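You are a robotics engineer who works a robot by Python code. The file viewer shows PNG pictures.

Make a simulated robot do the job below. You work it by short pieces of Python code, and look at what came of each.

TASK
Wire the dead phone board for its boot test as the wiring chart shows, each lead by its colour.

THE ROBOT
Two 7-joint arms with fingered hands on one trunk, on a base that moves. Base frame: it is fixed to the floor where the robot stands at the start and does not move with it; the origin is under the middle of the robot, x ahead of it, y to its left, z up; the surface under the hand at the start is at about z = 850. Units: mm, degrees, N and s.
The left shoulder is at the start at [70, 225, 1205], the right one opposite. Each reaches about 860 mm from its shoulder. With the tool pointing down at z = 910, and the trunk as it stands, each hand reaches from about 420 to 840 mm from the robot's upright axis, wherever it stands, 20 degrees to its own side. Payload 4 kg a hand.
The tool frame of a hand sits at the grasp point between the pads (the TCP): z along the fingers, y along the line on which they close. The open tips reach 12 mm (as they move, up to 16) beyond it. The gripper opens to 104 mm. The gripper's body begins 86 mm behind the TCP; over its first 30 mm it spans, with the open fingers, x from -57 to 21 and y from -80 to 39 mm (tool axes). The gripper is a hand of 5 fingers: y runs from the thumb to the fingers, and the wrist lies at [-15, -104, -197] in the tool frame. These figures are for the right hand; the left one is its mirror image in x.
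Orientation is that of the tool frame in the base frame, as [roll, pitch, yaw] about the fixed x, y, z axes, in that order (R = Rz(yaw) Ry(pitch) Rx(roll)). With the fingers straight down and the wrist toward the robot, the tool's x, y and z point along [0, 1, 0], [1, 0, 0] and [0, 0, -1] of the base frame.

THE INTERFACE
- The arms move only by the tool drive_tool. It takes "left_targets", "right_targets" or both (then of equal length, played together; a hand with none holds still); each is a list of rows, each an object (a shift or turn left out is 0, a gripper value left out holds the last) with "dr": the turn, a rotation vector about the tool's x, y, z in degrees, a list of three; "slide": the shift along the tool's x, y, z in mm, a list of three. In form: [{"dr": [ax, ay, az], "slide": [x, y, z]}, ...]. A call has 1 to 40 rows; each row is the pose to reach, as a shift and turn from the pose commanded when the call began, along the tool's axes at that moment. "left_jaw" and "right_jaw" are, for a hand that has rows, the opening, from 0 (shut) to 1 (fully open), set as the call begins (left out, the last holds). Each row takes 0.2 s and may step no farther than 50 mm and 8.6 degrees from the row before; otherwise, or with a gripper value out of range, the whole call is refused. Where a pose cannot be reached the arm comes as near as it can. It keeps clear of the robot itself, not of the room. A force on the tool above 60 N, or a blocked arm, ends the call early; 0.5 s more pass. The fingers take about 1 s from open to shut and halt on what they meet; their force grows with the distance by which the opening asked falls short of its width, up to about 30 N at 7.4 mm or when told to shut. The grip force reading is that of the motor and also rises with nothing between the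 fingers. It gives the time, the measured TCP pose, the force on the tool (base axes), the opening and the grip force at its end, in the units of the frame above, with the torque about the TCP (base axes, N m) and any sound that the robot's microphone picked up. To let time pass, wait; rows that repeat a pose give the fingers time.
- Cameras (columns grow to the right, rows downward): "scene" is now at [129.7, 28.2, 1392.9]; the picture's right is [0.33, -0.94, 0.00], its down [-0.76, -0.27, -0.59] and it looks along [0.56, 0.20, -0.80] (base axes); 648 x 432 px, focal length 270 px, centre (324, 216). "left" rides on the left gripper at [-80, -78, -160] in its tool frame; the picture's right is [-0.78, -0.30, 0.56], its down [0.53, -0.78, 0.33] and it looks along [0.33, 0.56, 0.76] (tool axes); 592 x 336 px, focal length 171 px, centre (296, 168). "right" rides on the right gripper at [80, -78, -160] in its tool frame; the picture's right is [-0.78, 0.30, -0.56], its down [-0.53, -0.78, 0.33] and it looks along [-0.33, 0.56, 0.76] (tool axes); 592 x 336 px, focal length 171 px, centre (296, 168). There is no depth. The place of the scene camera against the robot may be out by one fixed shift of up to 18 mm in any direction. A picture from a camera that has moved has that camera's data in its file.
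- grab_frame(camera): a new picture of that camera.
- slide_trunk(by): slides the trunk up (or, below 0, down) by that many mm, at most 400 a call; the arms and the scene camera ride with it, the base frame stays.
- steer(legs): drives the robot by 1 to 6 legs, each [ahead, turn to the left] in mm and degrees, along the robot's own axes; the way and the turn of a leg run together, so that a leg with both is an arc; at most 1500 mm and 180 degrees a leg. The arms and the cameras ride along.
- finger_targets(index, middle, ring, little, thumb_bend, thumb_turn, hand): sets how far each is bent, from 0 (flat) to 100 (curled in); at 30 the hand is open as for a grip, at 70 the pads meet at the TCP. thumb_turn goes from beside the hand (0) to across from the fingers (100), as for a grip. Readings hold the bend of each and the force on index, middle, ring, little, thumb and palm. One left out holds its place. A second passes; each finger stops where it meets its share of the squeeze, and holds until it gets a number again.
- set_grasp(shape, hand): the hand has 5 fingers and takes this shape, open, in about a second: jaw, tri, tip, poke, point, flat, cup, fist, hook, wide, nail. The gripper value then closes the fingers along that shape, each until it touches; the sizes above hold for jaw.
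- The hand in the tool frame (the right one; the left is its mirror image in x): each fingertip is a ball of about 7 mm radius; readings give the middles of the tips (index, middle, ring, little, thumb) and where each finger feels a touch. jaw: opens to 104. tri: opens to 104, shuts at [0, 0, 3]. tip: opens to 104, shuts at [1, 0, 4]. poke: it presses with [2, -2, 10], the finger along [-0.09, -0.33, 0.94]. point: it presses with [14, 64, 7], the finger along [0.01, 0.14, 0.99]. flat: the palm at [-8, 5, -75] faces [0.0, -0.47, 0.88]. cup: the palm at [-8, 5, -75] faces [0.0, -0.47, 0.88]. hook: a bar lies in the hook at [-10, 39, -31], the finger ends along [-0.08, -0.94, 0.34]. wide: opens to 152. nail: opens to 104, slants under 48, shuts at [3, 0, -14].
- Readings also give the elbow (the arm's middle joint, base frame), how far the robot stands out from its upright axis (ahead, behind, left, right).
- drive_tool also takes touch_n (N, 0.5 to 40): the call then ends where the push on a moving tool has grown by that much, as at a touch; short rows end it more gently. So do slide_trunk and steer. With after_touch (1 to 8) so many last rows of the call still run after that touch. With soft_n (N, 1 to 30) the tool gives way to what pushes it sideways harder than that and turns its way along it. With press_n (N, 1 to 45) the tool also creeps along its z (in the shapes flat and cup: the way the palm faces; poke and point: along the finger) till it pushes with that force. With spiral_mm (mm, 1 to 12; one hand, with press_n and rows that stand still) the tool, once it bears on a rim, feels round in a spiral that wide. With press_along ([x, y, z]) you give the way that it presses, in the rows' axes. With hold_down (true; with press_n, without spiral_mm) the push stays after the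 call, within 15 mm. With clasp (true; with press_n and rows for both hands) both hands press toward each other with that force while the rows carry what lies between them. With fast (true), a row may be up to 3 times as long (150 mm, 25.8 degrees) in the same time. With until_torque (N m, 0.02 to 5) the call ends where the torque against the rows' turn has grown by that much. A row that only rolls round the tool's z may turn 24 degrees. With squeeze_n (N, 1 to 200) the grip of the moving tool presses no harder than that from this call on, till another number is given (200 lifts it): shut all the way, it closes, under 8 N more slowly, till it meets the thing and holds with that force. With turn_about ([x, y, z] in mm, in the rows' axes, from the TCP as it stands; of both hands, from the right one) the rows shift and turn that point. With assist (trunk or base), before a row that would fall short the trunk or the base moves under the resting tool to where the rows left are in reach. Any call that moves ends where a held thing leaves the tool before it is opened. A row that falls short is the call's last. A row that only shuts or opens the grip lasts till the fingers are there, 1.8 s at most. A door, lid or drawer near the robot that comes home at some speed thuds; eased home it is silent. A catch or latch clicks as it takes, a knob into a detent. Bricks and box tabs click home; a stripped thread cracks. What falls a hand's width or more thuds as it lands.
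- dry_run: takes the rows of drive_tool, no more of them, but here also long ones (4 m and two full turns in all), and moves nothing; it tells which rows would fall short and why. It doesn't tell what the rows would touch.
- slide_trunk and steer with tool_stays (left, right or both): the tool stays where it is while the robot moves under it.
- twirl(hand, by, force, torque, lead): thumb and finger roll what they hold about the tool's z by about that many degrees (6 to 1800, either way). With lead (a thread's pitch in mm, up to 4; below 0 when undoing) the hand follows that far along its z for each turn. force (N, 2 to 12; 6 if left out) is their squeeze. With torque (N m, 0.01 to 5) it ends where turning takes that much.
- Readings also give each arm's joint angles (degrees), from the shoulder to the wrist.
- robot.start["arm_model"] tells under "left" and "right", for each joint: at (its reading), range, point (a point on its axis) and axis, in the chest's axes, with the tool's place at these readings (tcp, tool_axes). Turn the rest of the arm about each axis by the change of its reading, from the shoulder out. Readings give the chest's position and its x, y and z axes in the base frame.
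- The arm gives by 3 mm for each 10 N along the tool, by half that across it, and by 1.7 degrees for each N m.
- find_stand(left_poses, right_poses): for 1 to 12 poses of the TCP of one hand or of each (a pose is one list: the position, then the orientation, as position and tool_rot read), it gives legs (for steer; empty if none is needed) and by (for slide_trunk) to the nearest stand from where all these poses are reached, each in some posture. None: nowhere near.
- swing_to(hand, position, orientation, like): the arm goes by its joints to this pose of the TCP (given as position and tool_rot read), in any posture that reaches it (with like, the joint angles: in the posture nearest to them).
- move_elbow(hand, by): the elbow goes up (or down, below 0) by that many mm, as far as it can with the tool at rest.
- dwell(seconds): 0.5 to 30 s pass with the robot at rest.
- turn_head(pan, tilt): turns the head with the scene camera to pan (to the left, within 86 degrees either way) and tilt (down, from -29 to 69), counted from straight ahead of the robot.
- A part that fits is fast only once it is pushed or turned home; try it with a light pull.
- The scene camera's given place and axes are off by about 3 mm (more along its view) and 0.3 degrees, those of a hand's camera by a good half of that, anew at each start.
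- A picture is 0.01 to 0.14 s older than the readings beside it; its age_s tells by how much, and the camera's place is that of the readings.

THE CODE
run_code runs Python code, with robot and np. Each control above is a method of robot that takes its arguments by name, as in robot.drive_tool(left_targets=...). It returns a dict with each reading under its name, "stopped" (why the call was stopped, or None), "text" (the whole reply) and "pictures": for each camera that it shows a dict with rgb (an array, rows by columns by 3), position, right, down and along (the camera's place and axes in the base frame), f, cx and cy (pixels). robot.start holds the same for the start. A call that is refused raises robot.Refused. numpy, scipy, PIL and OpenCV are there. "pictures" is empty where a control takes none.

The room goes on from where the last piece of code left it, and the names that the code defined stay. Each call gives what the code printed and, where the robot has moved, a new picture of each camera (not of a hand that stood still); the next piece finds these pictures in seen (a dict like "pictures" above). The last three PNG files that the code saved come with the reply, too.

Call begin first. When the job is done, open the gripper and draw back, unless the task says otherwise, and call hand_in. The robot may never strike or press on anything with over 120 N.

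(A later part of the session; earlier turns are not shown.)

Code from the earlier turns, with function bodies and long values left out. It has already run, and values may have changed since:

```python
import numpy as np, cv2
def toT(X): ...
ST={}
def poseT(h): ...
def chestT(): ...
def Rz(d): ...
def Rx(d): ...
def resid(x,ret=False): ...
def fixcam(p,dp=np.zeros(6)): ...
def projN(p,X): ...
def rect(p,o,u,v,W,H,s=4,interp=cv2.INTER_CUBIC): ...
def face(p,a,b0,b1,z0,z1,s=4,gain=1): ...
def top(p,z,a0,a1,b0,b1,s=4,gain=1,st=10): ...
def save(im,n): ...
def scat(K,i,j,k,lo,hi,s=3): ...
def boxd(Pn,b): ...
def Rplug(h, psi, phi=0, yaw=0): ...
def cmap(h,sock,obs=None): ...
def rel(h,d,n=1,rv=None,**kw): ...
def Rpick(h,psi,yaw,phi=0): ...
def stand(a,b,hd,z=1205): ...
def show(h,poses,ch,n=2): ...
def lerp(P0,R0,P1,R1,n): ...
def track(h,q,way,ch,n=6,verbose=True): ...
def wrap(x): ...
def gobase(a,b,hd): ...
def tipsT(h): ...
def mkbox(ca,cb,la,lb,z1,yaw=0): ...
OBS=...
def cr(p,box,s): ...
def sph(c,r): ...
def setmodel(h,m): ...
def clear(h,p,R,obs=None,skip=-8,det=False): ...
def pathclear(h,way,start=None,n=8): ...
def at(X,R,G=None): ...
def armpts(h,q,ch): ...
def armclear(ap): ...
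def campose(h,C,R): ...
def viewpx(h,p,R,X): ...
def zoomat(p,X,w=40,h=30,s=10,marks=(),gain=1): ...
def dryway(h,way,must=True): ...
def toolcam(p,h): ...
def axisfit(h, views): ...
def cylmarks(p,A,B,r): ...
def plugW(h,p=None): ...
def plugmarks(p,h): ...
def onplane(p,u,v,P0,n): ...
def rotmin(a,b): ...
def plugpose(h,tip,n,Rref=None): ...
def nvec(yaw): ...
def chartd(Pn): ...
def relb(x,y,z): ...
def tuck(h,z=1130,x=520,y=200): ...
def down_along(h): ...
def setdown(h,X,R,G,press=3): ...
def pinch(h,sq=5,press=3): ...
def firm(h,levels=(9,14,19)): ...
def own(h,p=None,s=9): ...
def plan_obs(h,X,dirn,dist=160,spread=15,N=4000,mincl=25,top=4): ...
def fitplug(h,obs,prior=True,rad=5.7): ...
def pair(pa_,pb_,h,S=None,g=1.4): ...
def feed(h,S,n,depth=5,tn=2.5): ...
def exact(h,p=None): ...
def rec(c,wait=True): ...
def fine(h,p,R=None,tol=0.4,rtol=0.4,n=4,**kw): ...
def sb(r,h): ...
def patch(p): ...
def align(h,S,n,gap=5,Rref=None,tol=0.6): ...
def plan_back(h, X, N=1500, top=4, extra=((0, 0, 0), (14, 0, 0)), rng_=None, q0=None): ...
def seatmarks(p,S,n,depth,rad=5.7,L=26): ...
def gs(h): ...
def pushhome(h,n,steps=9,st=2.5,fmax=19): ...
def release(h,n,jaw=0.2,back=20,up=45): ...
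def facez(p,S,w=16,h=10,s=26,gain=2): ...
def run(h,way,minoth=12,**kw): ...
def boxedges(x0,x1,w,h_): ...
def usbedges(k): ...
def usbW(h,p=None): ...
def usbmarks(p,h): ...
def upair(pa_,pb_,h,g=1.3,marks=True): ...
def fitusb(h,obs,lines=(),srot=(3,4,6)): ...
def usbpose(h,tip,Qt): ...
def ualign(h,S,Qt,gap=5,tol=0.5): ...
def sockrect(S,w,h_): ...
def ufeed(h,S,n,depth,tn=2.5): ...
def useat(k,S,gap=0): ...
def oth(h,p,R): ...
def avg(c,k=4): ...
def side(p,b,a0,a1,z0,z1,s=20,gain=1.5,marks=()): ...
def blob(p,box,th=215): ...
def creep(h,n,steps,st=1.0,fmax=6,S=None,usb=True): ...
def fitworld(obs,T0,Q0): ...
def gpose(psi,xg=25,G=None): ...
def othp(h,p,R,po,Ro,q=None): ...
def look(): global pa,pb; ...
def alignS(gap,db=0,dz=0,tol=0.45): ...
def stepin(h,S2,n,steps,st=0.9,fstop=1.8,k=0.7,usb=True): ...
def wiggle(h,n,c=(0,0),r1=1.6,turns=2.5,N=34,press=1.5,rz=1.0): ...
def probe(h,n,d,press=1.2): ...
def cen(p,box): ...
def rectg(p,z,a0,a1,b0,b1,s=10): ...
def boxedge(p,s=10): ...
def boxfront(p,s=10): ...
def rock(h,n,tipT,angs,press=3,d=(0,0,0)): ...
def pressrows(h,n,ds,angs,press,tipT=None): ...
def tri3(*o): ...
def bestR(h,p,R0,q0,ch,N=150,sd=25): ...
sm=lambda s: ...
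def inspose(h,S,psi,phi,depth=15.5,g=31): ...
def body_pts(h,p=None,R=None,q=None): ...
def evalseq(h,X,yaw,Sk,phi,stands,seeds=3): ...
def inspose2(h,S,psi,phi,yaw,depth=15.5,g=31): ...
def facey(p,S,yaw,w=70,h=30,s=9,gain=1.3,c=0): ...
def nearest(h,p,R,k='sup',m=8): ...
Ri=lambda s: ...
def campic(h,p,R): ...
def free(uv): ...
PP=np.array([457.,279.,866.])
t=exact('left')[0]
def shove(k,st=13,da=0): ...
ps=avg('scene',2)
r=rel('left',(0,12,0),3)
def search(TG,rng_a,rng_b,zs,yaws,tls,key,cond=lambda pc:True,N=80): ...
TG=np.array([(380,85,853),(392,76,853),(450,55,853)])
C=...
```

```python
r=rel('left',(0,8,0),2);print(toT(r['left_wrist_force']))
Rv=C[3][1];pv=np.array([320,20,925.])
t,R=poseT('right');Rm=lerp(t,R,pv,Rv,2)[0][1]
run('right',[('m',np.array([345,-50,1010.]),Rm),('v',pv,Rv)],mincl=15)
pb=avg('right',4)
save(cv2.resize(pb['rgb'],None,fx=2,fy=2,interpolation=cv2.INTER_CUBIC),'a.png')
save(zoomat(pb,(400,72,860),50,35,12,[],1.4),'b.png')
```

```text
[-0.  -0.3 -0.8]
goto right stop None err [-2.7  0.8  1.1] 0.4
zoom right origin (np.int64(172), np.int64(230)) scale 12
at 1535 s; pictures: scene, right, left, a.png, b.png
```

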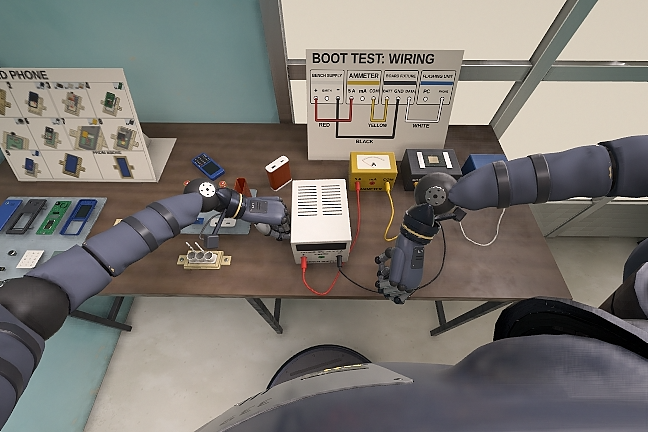

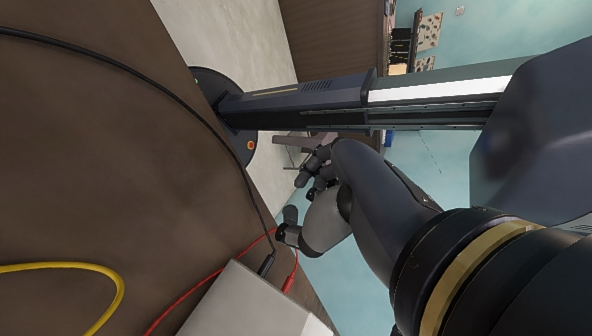

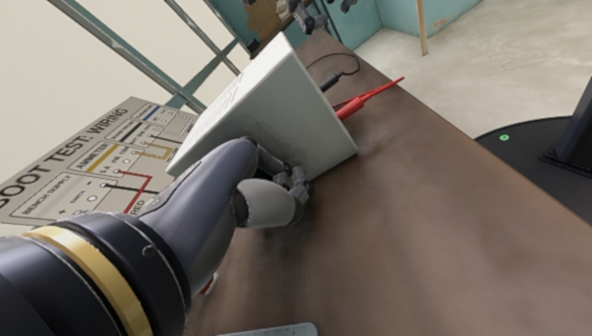

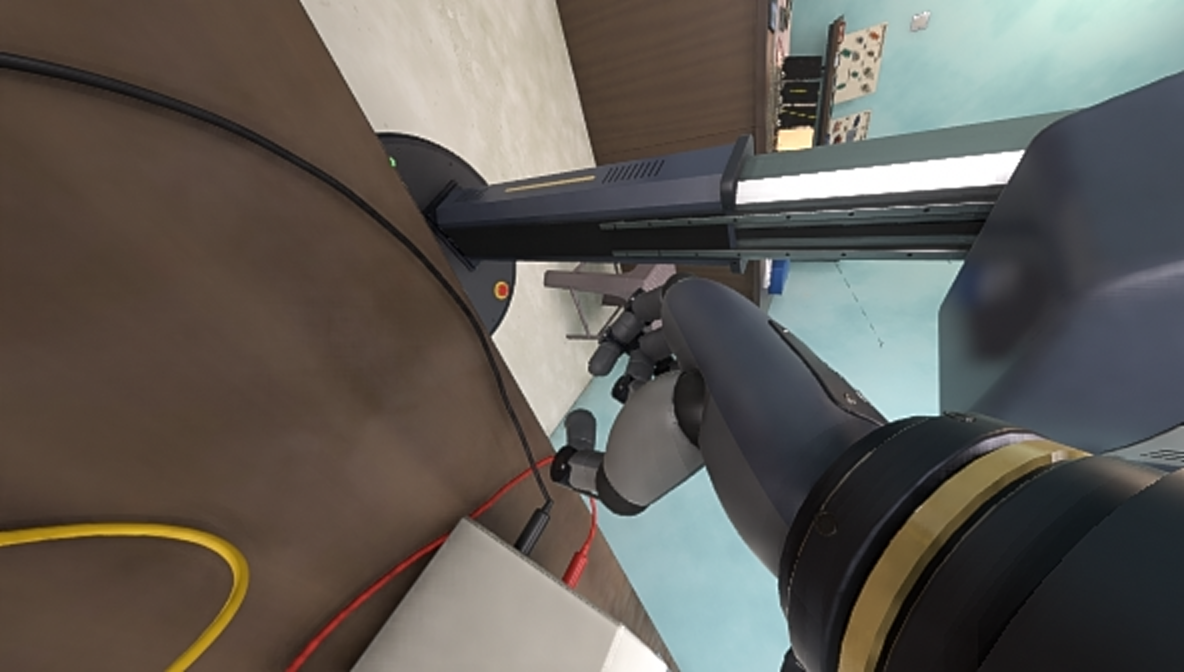

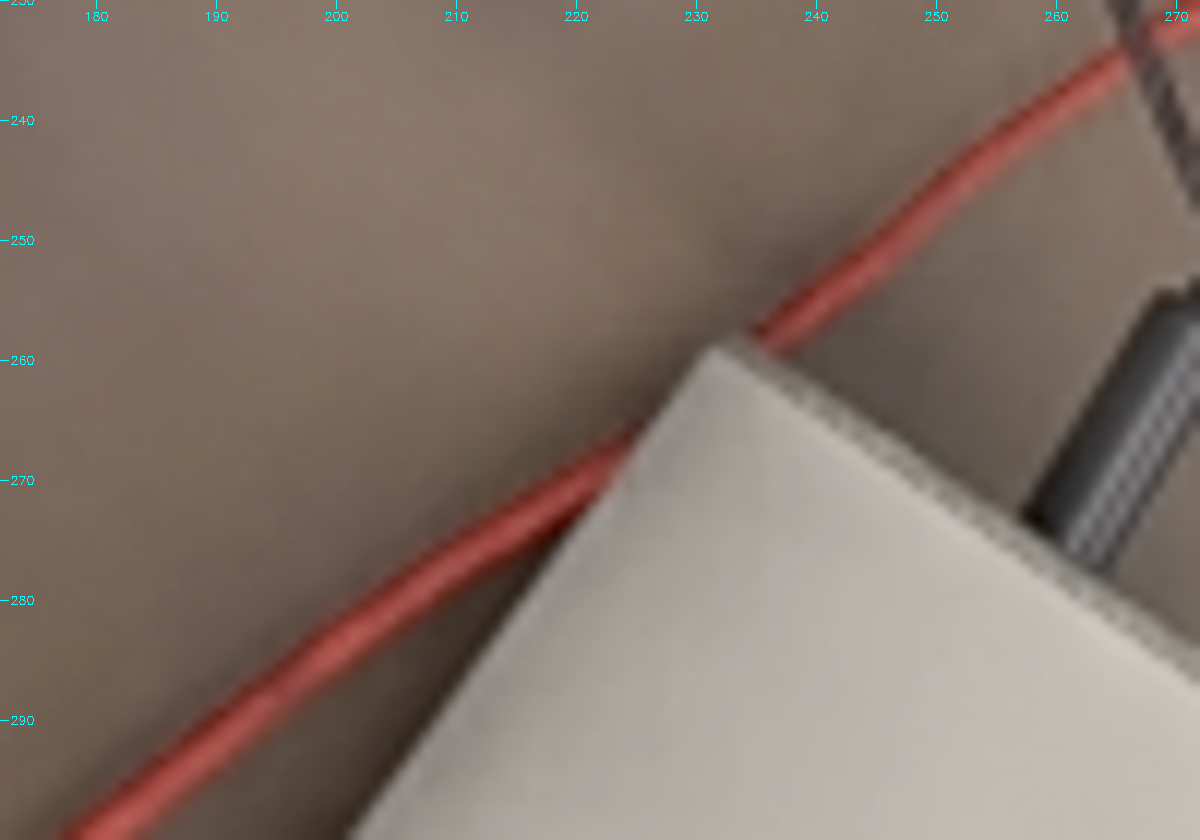

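```python
r=rel('left',(0,-14,0),4,touch_n=25)
shove(2,15)
ps=avg('scene',2);pb=avg('right',3)
save(np.hstack([top(ps,978,340,600,240,-20,3,1,10),top(ps,851,300,612,220,-60,2.5,1.2,20)]),'a.png')
save(top(pb,852,300,520,160,-40,5,1.4),'b.png')
```

```text
0 None [459.6 224.3 865.3] [-1.1 20.   1.2] [0.0, 14.7, 0.0, 0.0, 4.8, 0.0] [None, [9.9, 29.1, -28.9], None, None, [-16.0, 23.8, -10.9]]
1 None [460.4 209.1 864.6] [ 1.  18.6  1.4] [0.1, 14.8, 0.1, 0.0, 3.6, 0.0] [None, [10.4, 31.6, -28.4], None, None, [-16.4, 25.5, -12.7]]
at 1542 s; pictures: scene, left, a.png, b.png
```

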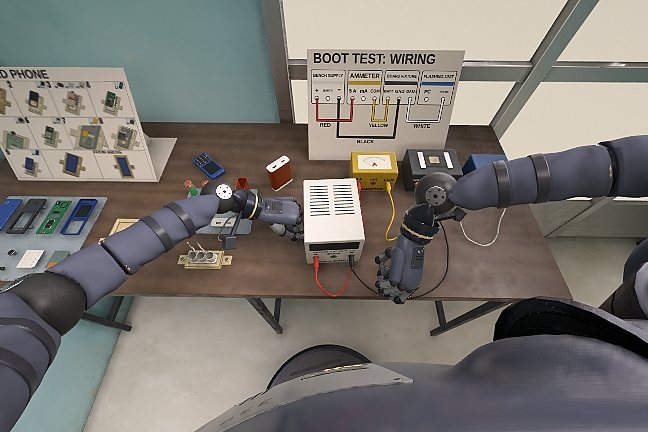

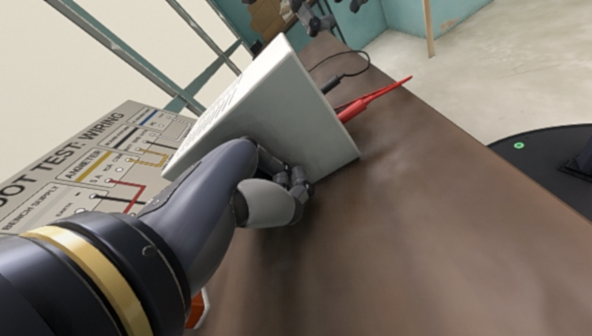

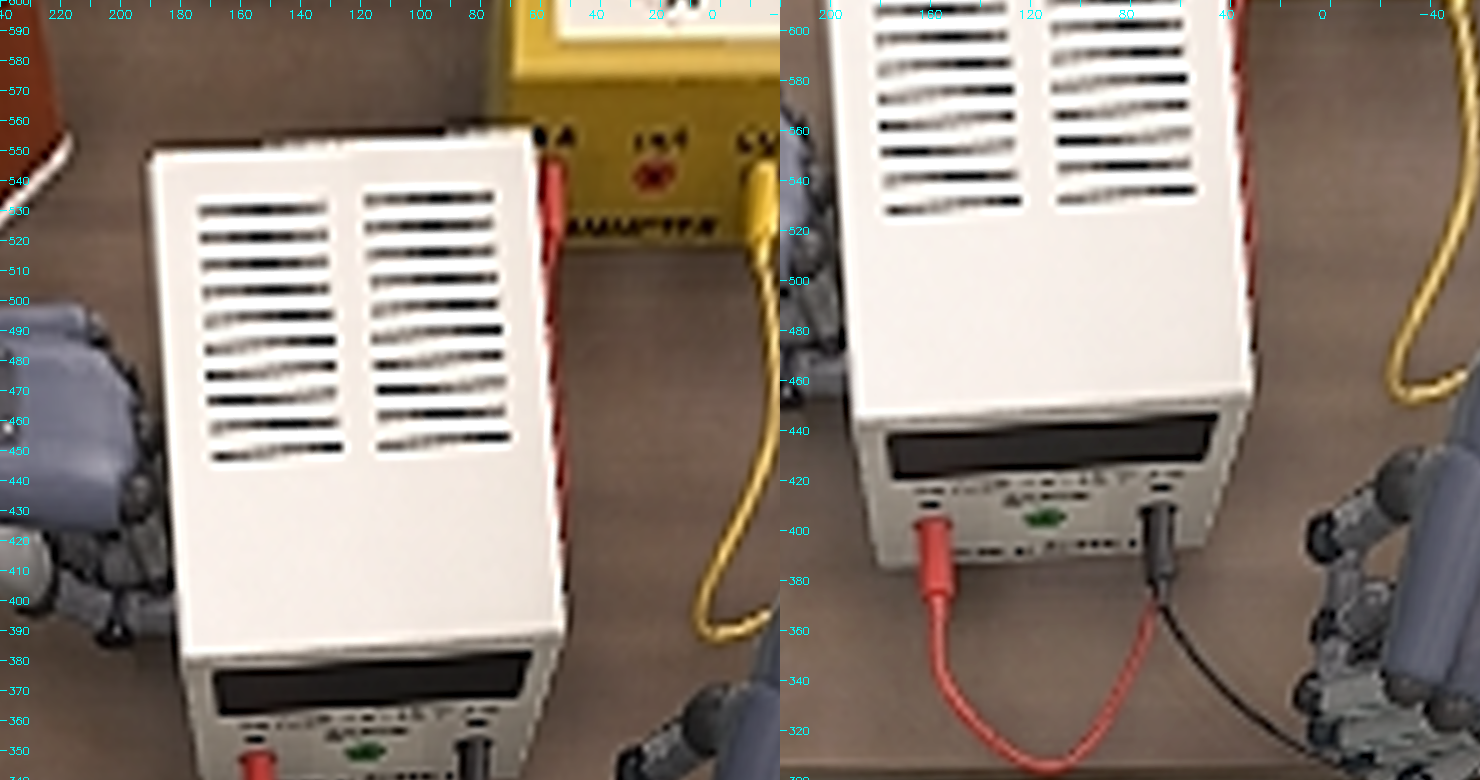

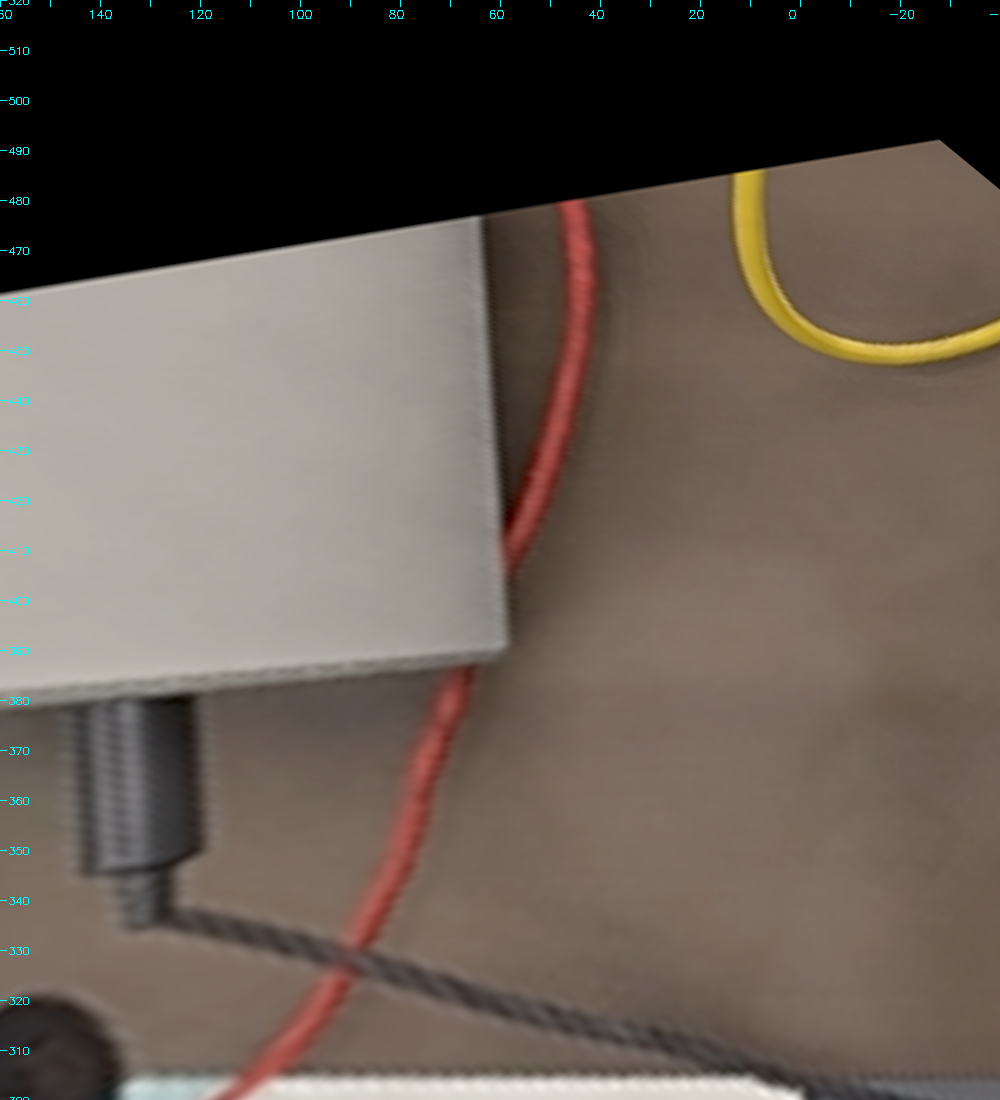

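```python
r=rel('left',(0,18,0),3);print(toT(r['left_wrist_force']))
OBS['sup']=mkbox(469,105,169,165,978,3.6);OBS['minus']=mkbox(369,60,42,45,899,3.7);OBS['redplus']=mkbox(361,150,42,45,899,3.7);OBS['redloop']=mkbox(335,110,55,130,895)
OBS['yel']=mkbox(520,-75,140,130,892)
TG=np.array([(613,47,889),(577,47,889),(556,35,875),(500,30,853)])
C=search(TG,range(400,641,30),range(-200,1,25),(930,960,1000),range(-180,-29,15),(0,15,30,45),lambda pc:np.linalg.norm(pc['position']-TG[1]),lambda pc:pc['position'][1]<-10 and pc['position'][0]>565,N=200)
```

```text
[-0.5  0.2  1. ]
785
0 239 -30 15 [490. -50. 930.] 6 [ 569.  -49. 1108.] 20 34
1 252 -45 45 [490. -25. 930.] 12 [ 579. -129. 1069.] 25 30
2 253 -60 45 [490. -25. 930.] 13 [ 582. -146. 1053.] 26 32
3 253 -30 45 [490. -25. 930.] 11 [ 569. -113. 1085.] 24 26
4 256 -75 45 [490. -25. 930.] 4 [ 579. -163. 1036.] 27 29
5 257 -30 30 [490. -50. 930.] 11 [ 569.  -95. 1103.] 24 35
6 258 -75 45 [520. -25. 930.] 6 [ 609. -163. 1036.] 28 30
7 259 -45 30 [490. -50. 930.] 6 [ 579. -114. 1092.] 25 37
at 1543 s; pictures: scene, left
```

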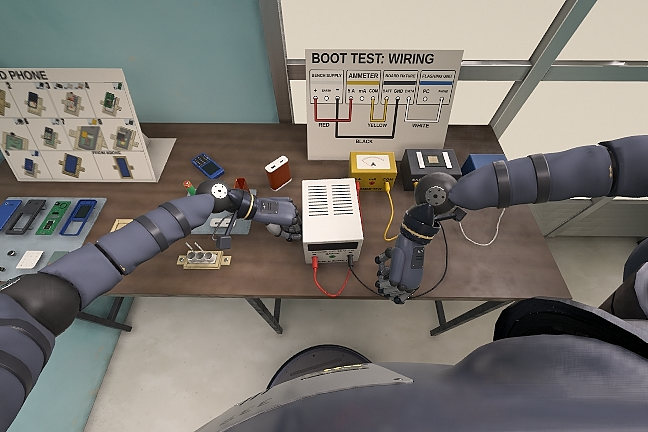

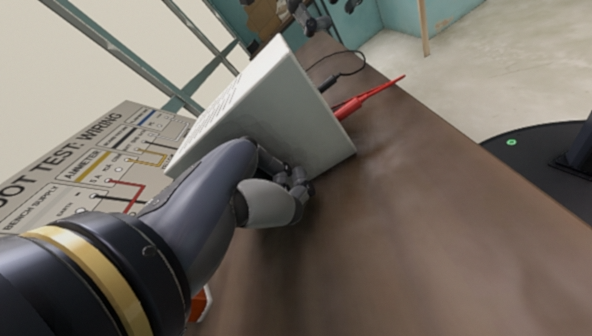

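```python
Rv=C[0][1];pv=np.array([508,-50,935.])
t,R=poseT('right');Rm=lerp(t,R,pv,Rv,2)[0][1]
way=[('l',np.array([330,-30,965.]),R),('m',np.array([420,-60,965.]),Rm),('v',pv,Rv)]
track('right',np.array(ST['right_joint angles']),way,chestT())
run('right',way,mincl=12)
pb=avg('right',4)
save(cv2.resize(pb['rgb'],None,fx=2,fy=2,interpolation=cv2.INTER_CUBIC),'a.png')
save(top(pb,889,480,640,100,-70,6,1.4),'b.png')
```

```text
l [ 39  76 -68 125 -74  74  29] m 19 e 0.0 elb [ 282. -369. 1249.]
   m [ 62  66 -83 115 -87  92  23] m 21 e 0.0 elb [ 343. -327. 1249.]
   v [  77   49 -104  103 -102   94   15] m 21 e 0.0 elb [ 411. -251. 1264.]
goto right stop None err [ 3.6  2.4 -0.7] 0.2
at 1550 s; pictures: scene, right, a.png, b.png
```

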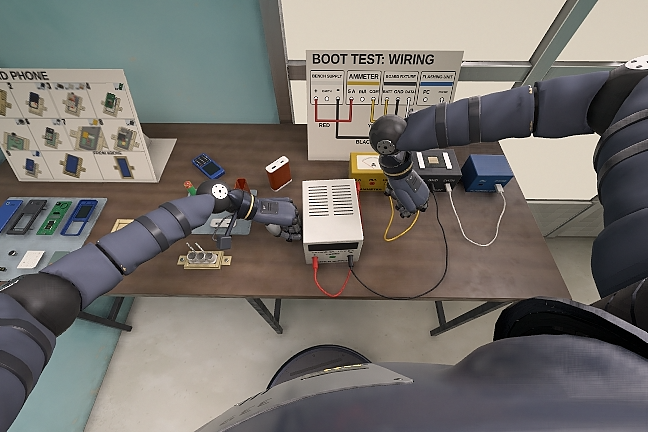

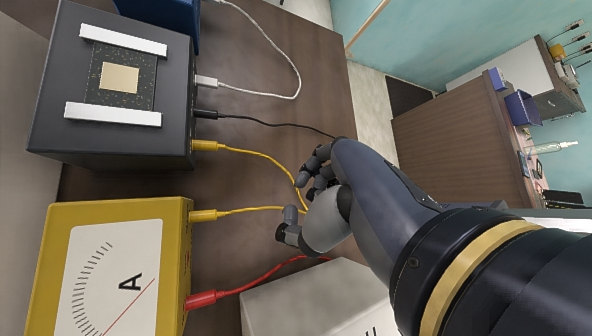

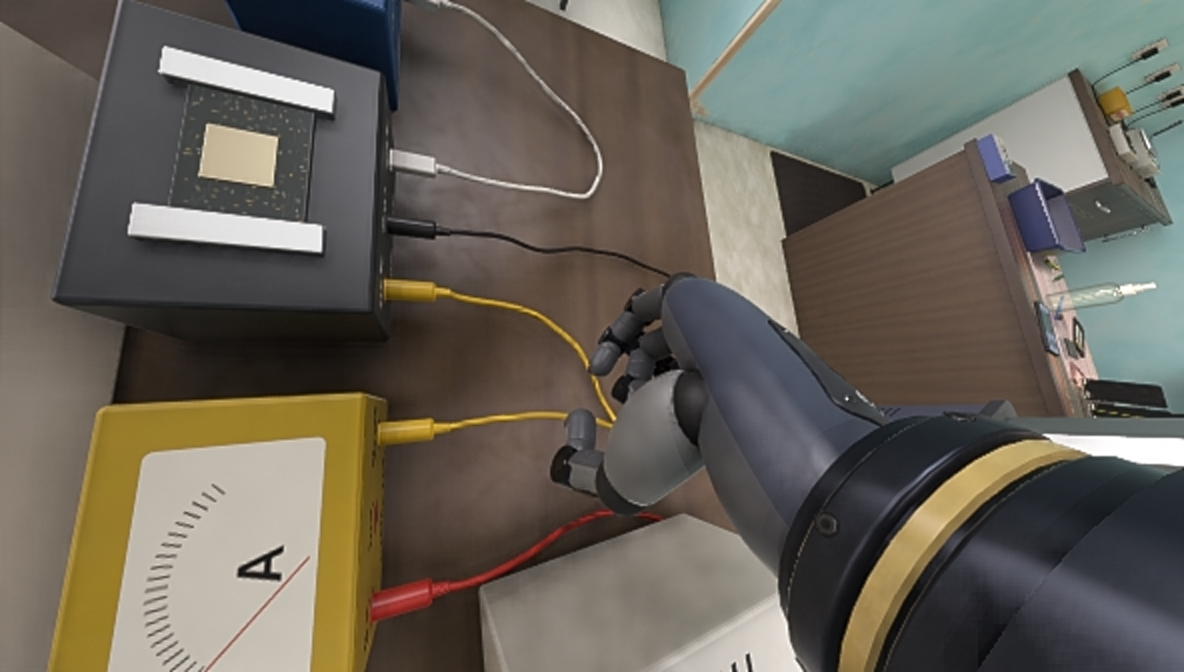

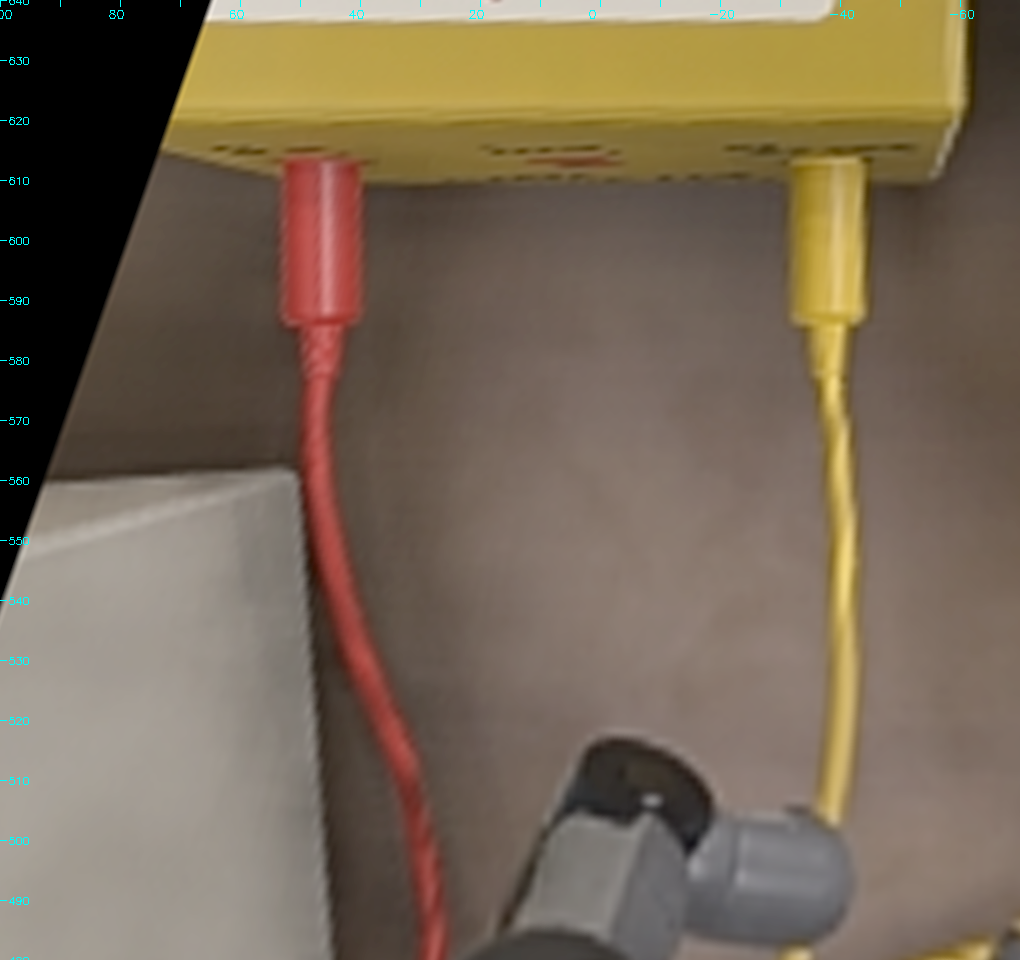

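```python
r=rel('left',(0,-16,0),4,touch_n=25);print(exact('left')[0],toT(r['left_wrist_force']))
shove(2,13.5,-2.5)
ps=avg('scene',2);pb=avg('right',3)
save(np.hstack([top(ps,978,340,600,220,-20,3,1,10),top(ps,851,280,592,200,-80,2.5,1.2,20)]),'a.png')
save(top(pb,889,480,640,100,-70,6,1.4),'b.png')
```

```text
[458.4 207.3 865.4] [-0.5  9.5  1.3]
0 None [456.2 197.2 864.8] [-0.3 18.4  0.6] [0.1, 16.6, 0.1, 0.0, 2.2, 0.0] [None, [9.5, 29.9, -29.7], None, None, [-16.8, 23.7, -11.9]]
1 None [456.7 184.3 863.9] [-0.1 17.3  0. ] [0.0, 18.0, 0.0, 0.0, 0.0, 0.0] [None, [10.1, 30.4, -29.0], None, None, None]
at 1557 s; pictures: scene, left, a.png, b.png
```

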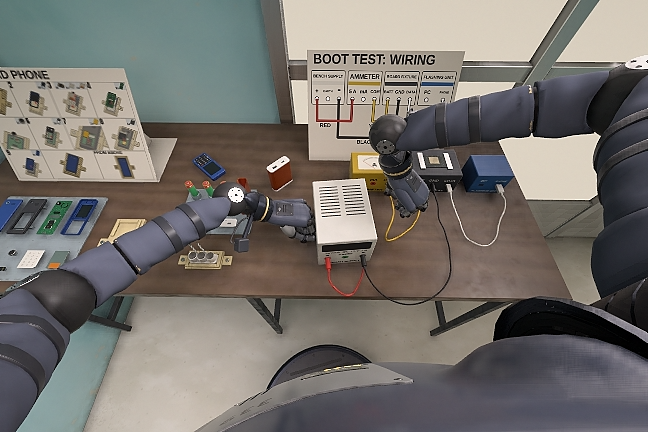

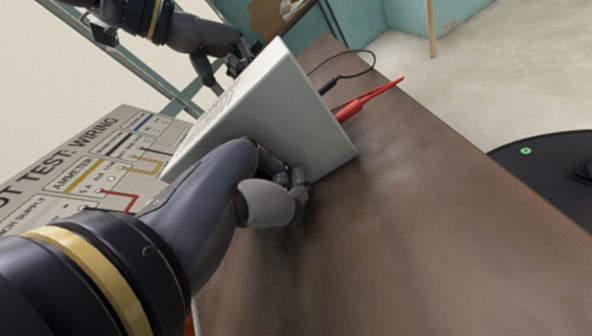

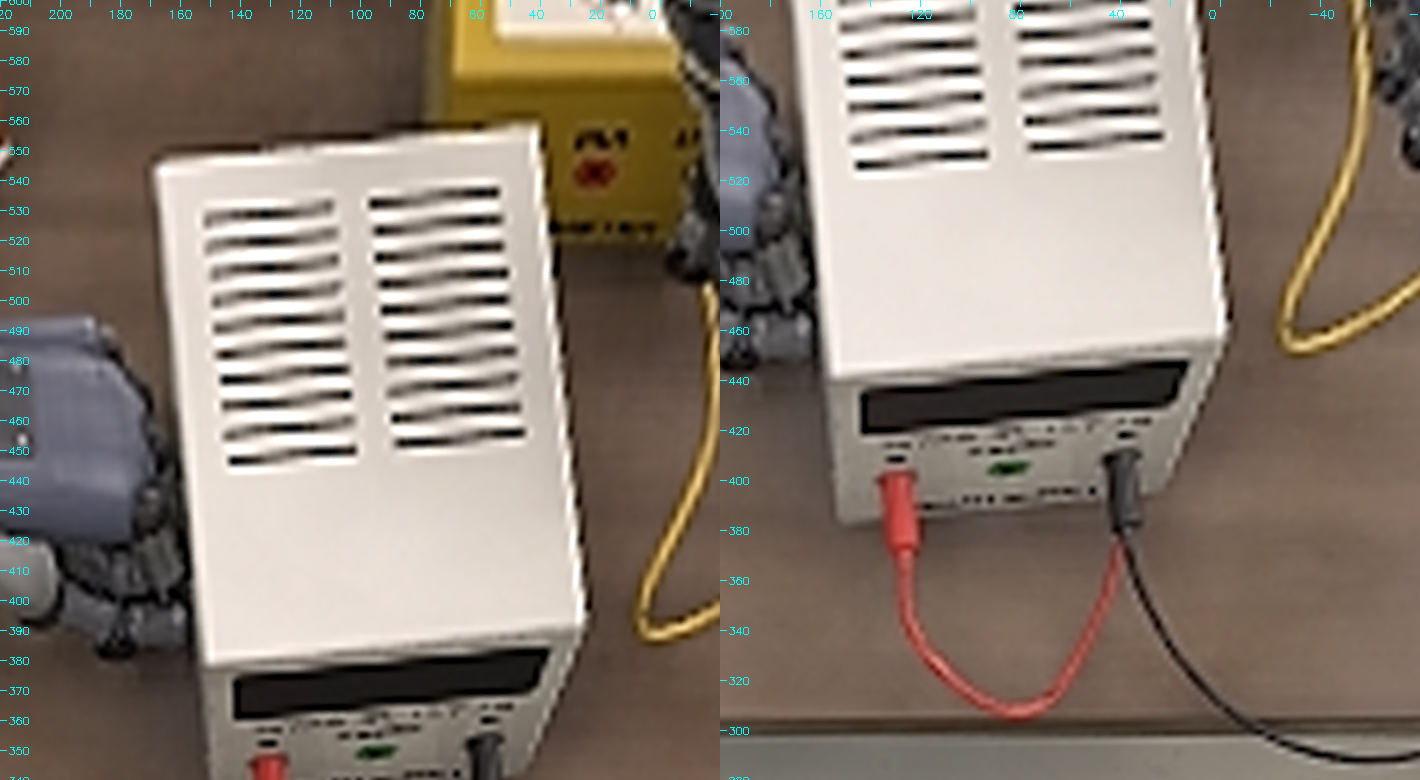

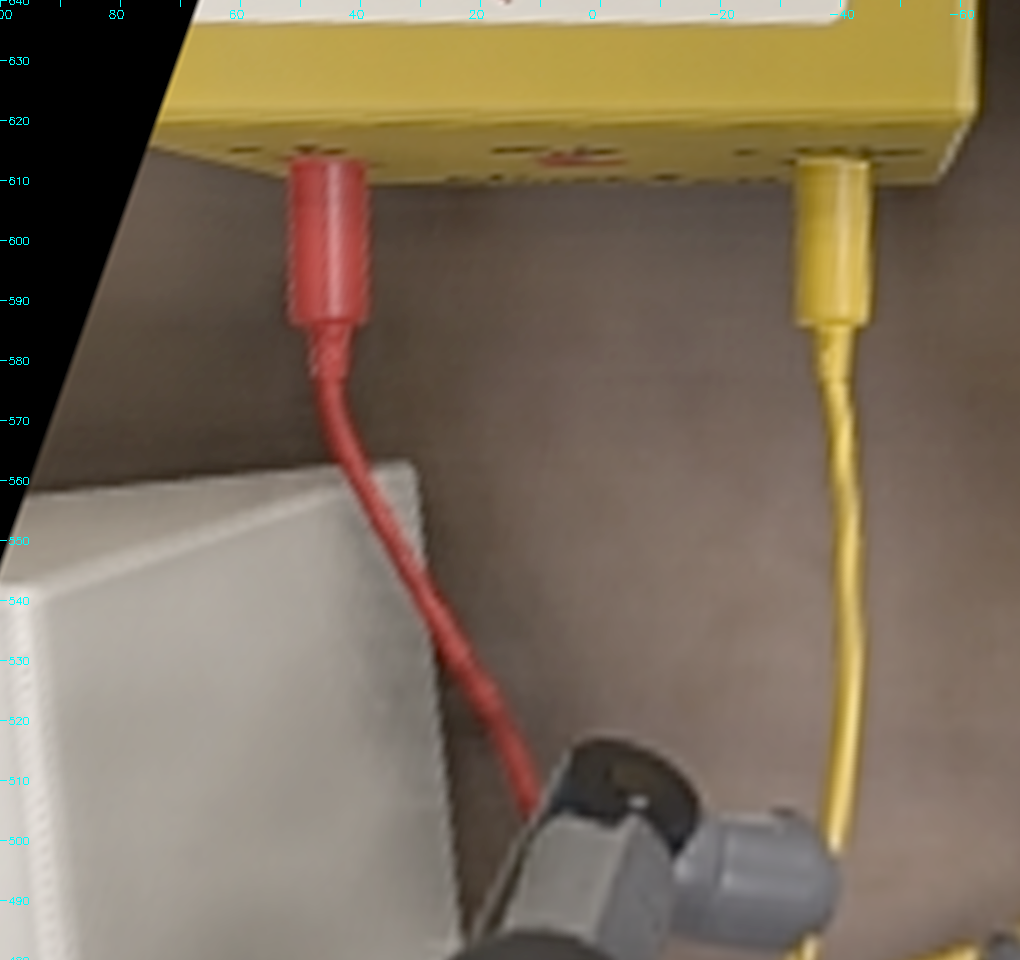

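```python
r=rel('left',(0,22,0),4);print(exact('left')[0],toT(r['left_wrist_force']))
r=rel('left',(14,2,0),3,touch_n=4);print(r['stopped'],exact('left')[0],toT(r['left_wrist_force']))
r=rel('left',(0,-20,0),5,touch_n=25);print(exact('left')[0],toT(r['left_wrist_force']))
shove(1,10,-1)
r=rel('left',(0,25,0),4);print(exact('left')[0],toT(r['left_wrist_force']))
ps=avg('scene',2);pb=avg('right',3)
save(np.hstack([top(ps,978,340,600,220,-20,3,1,10),top(ps,851,280,592,200,-80,2.5,1.2,20)]),'a.png')
save(top(pb,889,480,640,100,-70,6,1.4),'b.png')
```

```text
[453.4 195.3 865.5] [-0.3  0.5  0.7]
None [468.9 196.5 865.7] [ 0.3  0.4 -0.3]
[468.9 182.8 865.9] [-2.5 10.   1.8]
0 None [470.5 179.8 864.7] [-0.7 21.5  1.5] [0.0, 18.8, 0.1, 0.1, 2.2, 0.0] [None, [9.8, 28.5, -29.0], None, None, [-15.7, 24.4, -11.6]]
[468.4 191.5 866.8] [ 0.3 -0.5  1.2]
at 1567 s; pictures: scene, left, a.png, b.png
```

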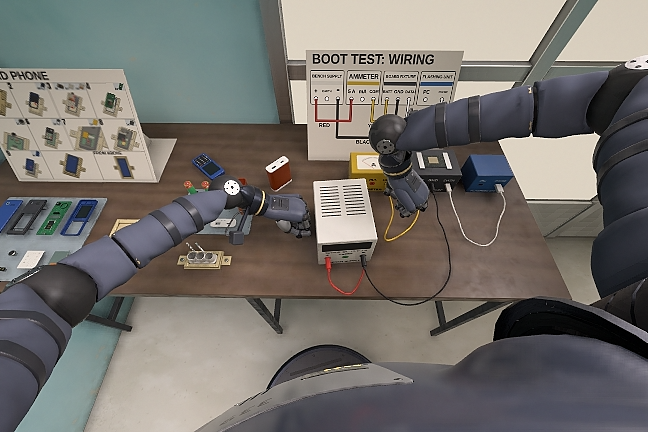

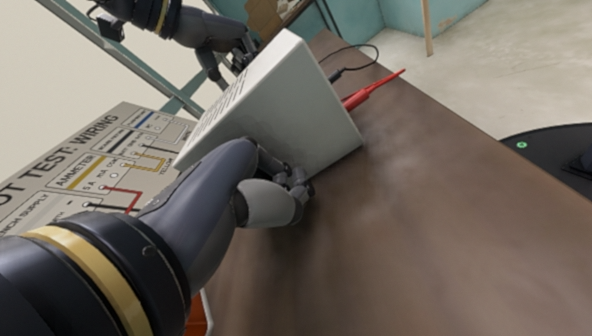

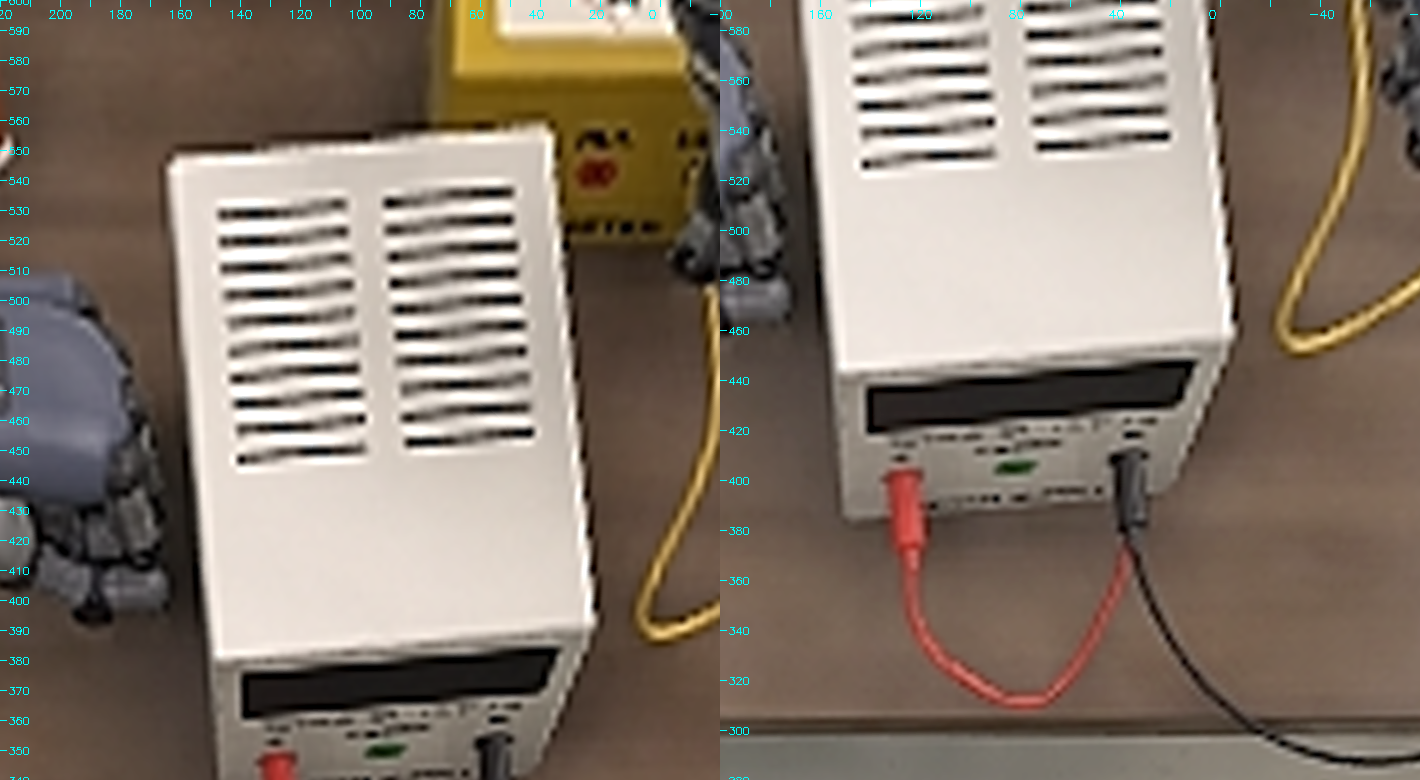

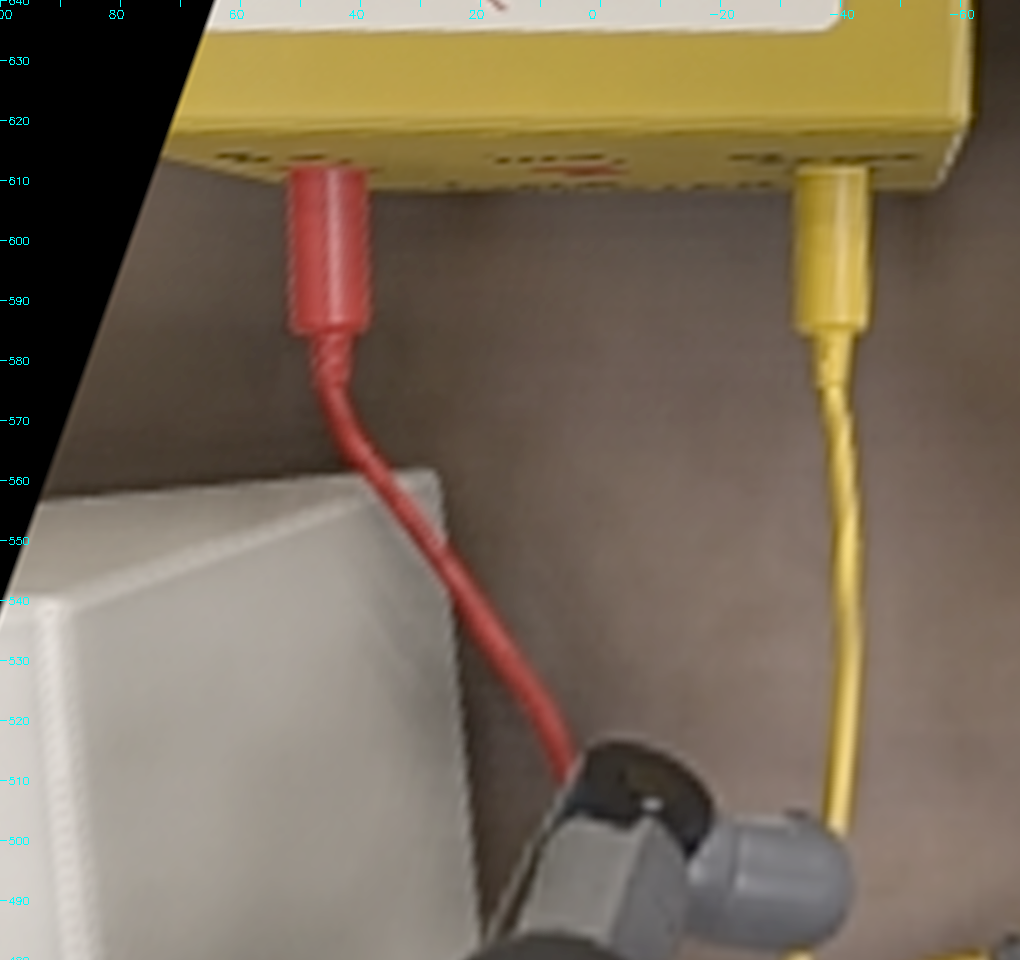

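```python
OBS['sup']=mkbox(469,94,169,131,978,5);OBS['minus']=mkbox(371,42,42,12,899,5);OBS['redplus']=mkbox(364,126,42,12,899,5);OBS['redloop']=mkbox(335,90,60,100,895)
t,R=exact('left')
run('left',[('o',t+[0,25,10],R),('u',t+[-30,40,150],R)],mincl=5)
pb=avg('right',4)
save(top(pb,889,540,630,70,-230,5,1.5),'a.png')
save(face(pb,613,70,-230,850,935,5,1.6),'b.png')
print(poseT('left'),ST['left_joint angles'])
```

```text
Traceback (most recent call last):
  File "code265", line 3, in <module>
    run('left',[('o',t+[0,25,10],R),('u',t+[-30,40,150],R)],mincl=5)
    ~~~^^^^^^^^^^^^^^^^^^^^^^^^^^^^^^^^^^^^^^^^^^^^^^^^^^^^^^^^^^^^^
  File "code101", line 8, in run
    return _run(h,way,**kw)
  File "code45", line 6, in run
    if c[i]<mincl:raise RuntimeError('too close %s %s'%(nm,clear(h,*L[i],det=True)))
                  ^^^^^^^^^^^^^^^^^^^^^^^^^^^^^^^^^^^^^^^^^^^^^^^^^^^^^^^^^^^^^^^^^^
RuntimeError: too close o {'sup': 3.3, 'tab': 17.6}
at 1567 s; pictures: none, as the robot has not moved
```

```python
t,R=exact('left')
run('left',[('o',t+[0,25,10],R)],mincl=1)
run('left',[('u',t+[-30,40,150],R)],mincl=10)
pb=avg('right',4)
save(top(pb,889,540,630,70,-230,5,1.5),'a.png')
print(poseT('left'),ST['left_joint angles'])
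```

```text
(array([ 439. ,  231.3, 1015.3]), array([[ 1. ,  0.1,  0. ],
       [ 0.1, -1. , -0.3],
       [-0. ,  0.3, -1. ]])) [60.8, 34.5, -75.6, 96.6, -73.0, 54.0, 124.4]
at 1571 s; pictures: scene, left, a.png
```

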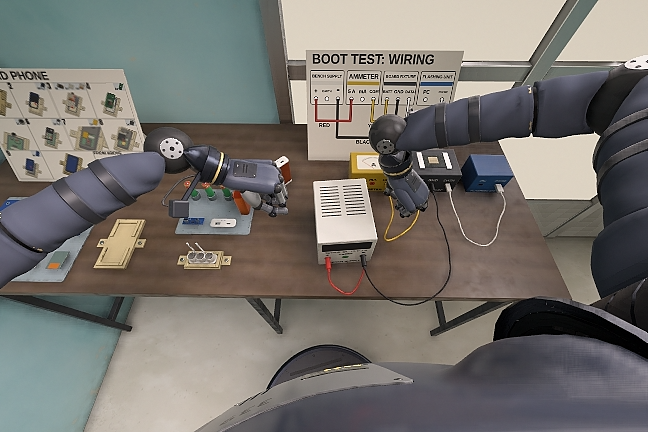

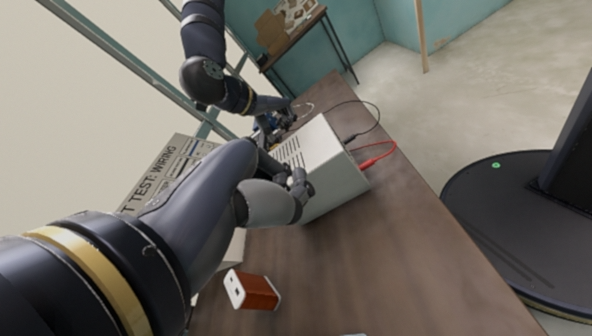

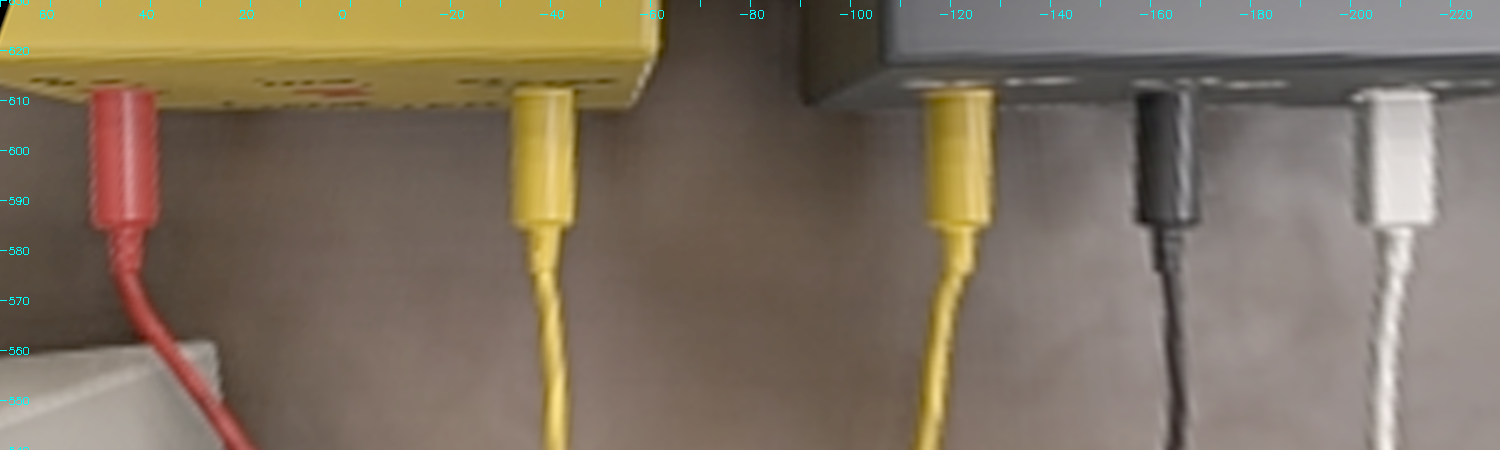

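```python
t,R=exact('right')
OBS['white']=mkbox(510,-280,160,160,892)
way=[('a',t+[0,-40,15],R),('b',np.array([512,-290,945.]),R)]
track('right',np.array(ST['right_joint angles']),way,chestT())
run('right',way,mincl=12)
pb=avg('right',4)
save(top(pb,889,540,630,-140,-400,5,1.4),'a.png')
```

```text
a [  78   56 -102  106 -103   95   11] m 20 e 0.0 elb [ 390. -283. 1272.]
   b [  55   81  -79  101 -113   89  -18] m 20 e 0.0 elb [ 277. -377. 1282.]
at 1577 s; pictures: scene, right, a.png
```

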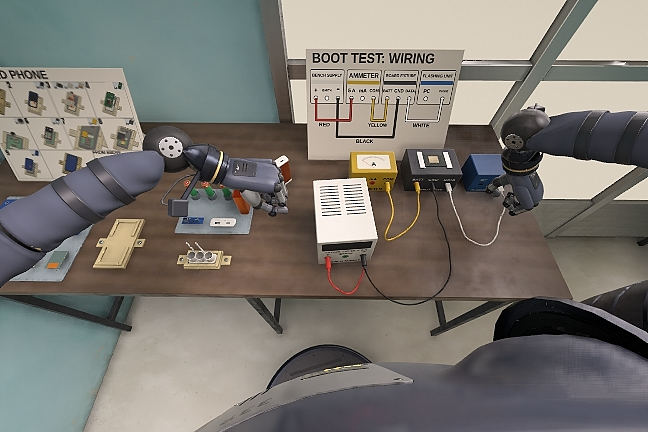

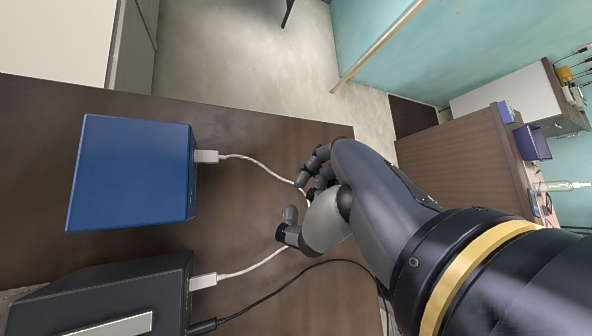

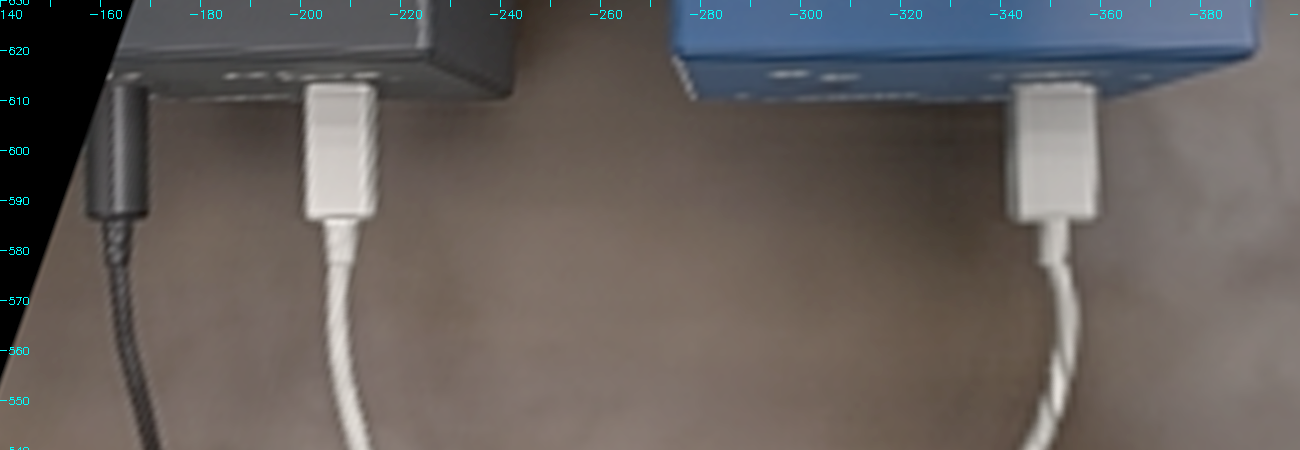

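```python
t,R=exact('right')
R2=Rz(-25)@R
way=[('a',np.array([430,-200,990.]),Rz(-12)@R),('b',np.array([280,30,950.]),R2)]
m,e,q=track('right',np.array(ST['right_joint angles']),way,chestT())
print(campic('right',way[-1][1],R2)['position'],projN(campic('right',way[-1][1],R2),np.array([(380,42,892),(375,126,892)]))[0])
if m>4 and e<1:
    run('right',way,mincl=15)
    pb=avg('right',4)
    save(top(pb,892.5,320,410,160,10,8,1.4),'a.png')
```

```text
a [  53   82  -73  123 -105  101   13] m 14 e 0.0 elb [ 273. -379. 1283.]
   b [  70   38 -106  133  -97   89   81] m 9 e 0.0 elb [ 427. -194. 1220.]
[ 351.3   -2.5 1128.7] [[207.7 253.6]
 [244.9 314.4]]
goto right stop None err [0.7 0.4 3.8] 0.3
at 1584 s; pictures: scene, right, a.png
```

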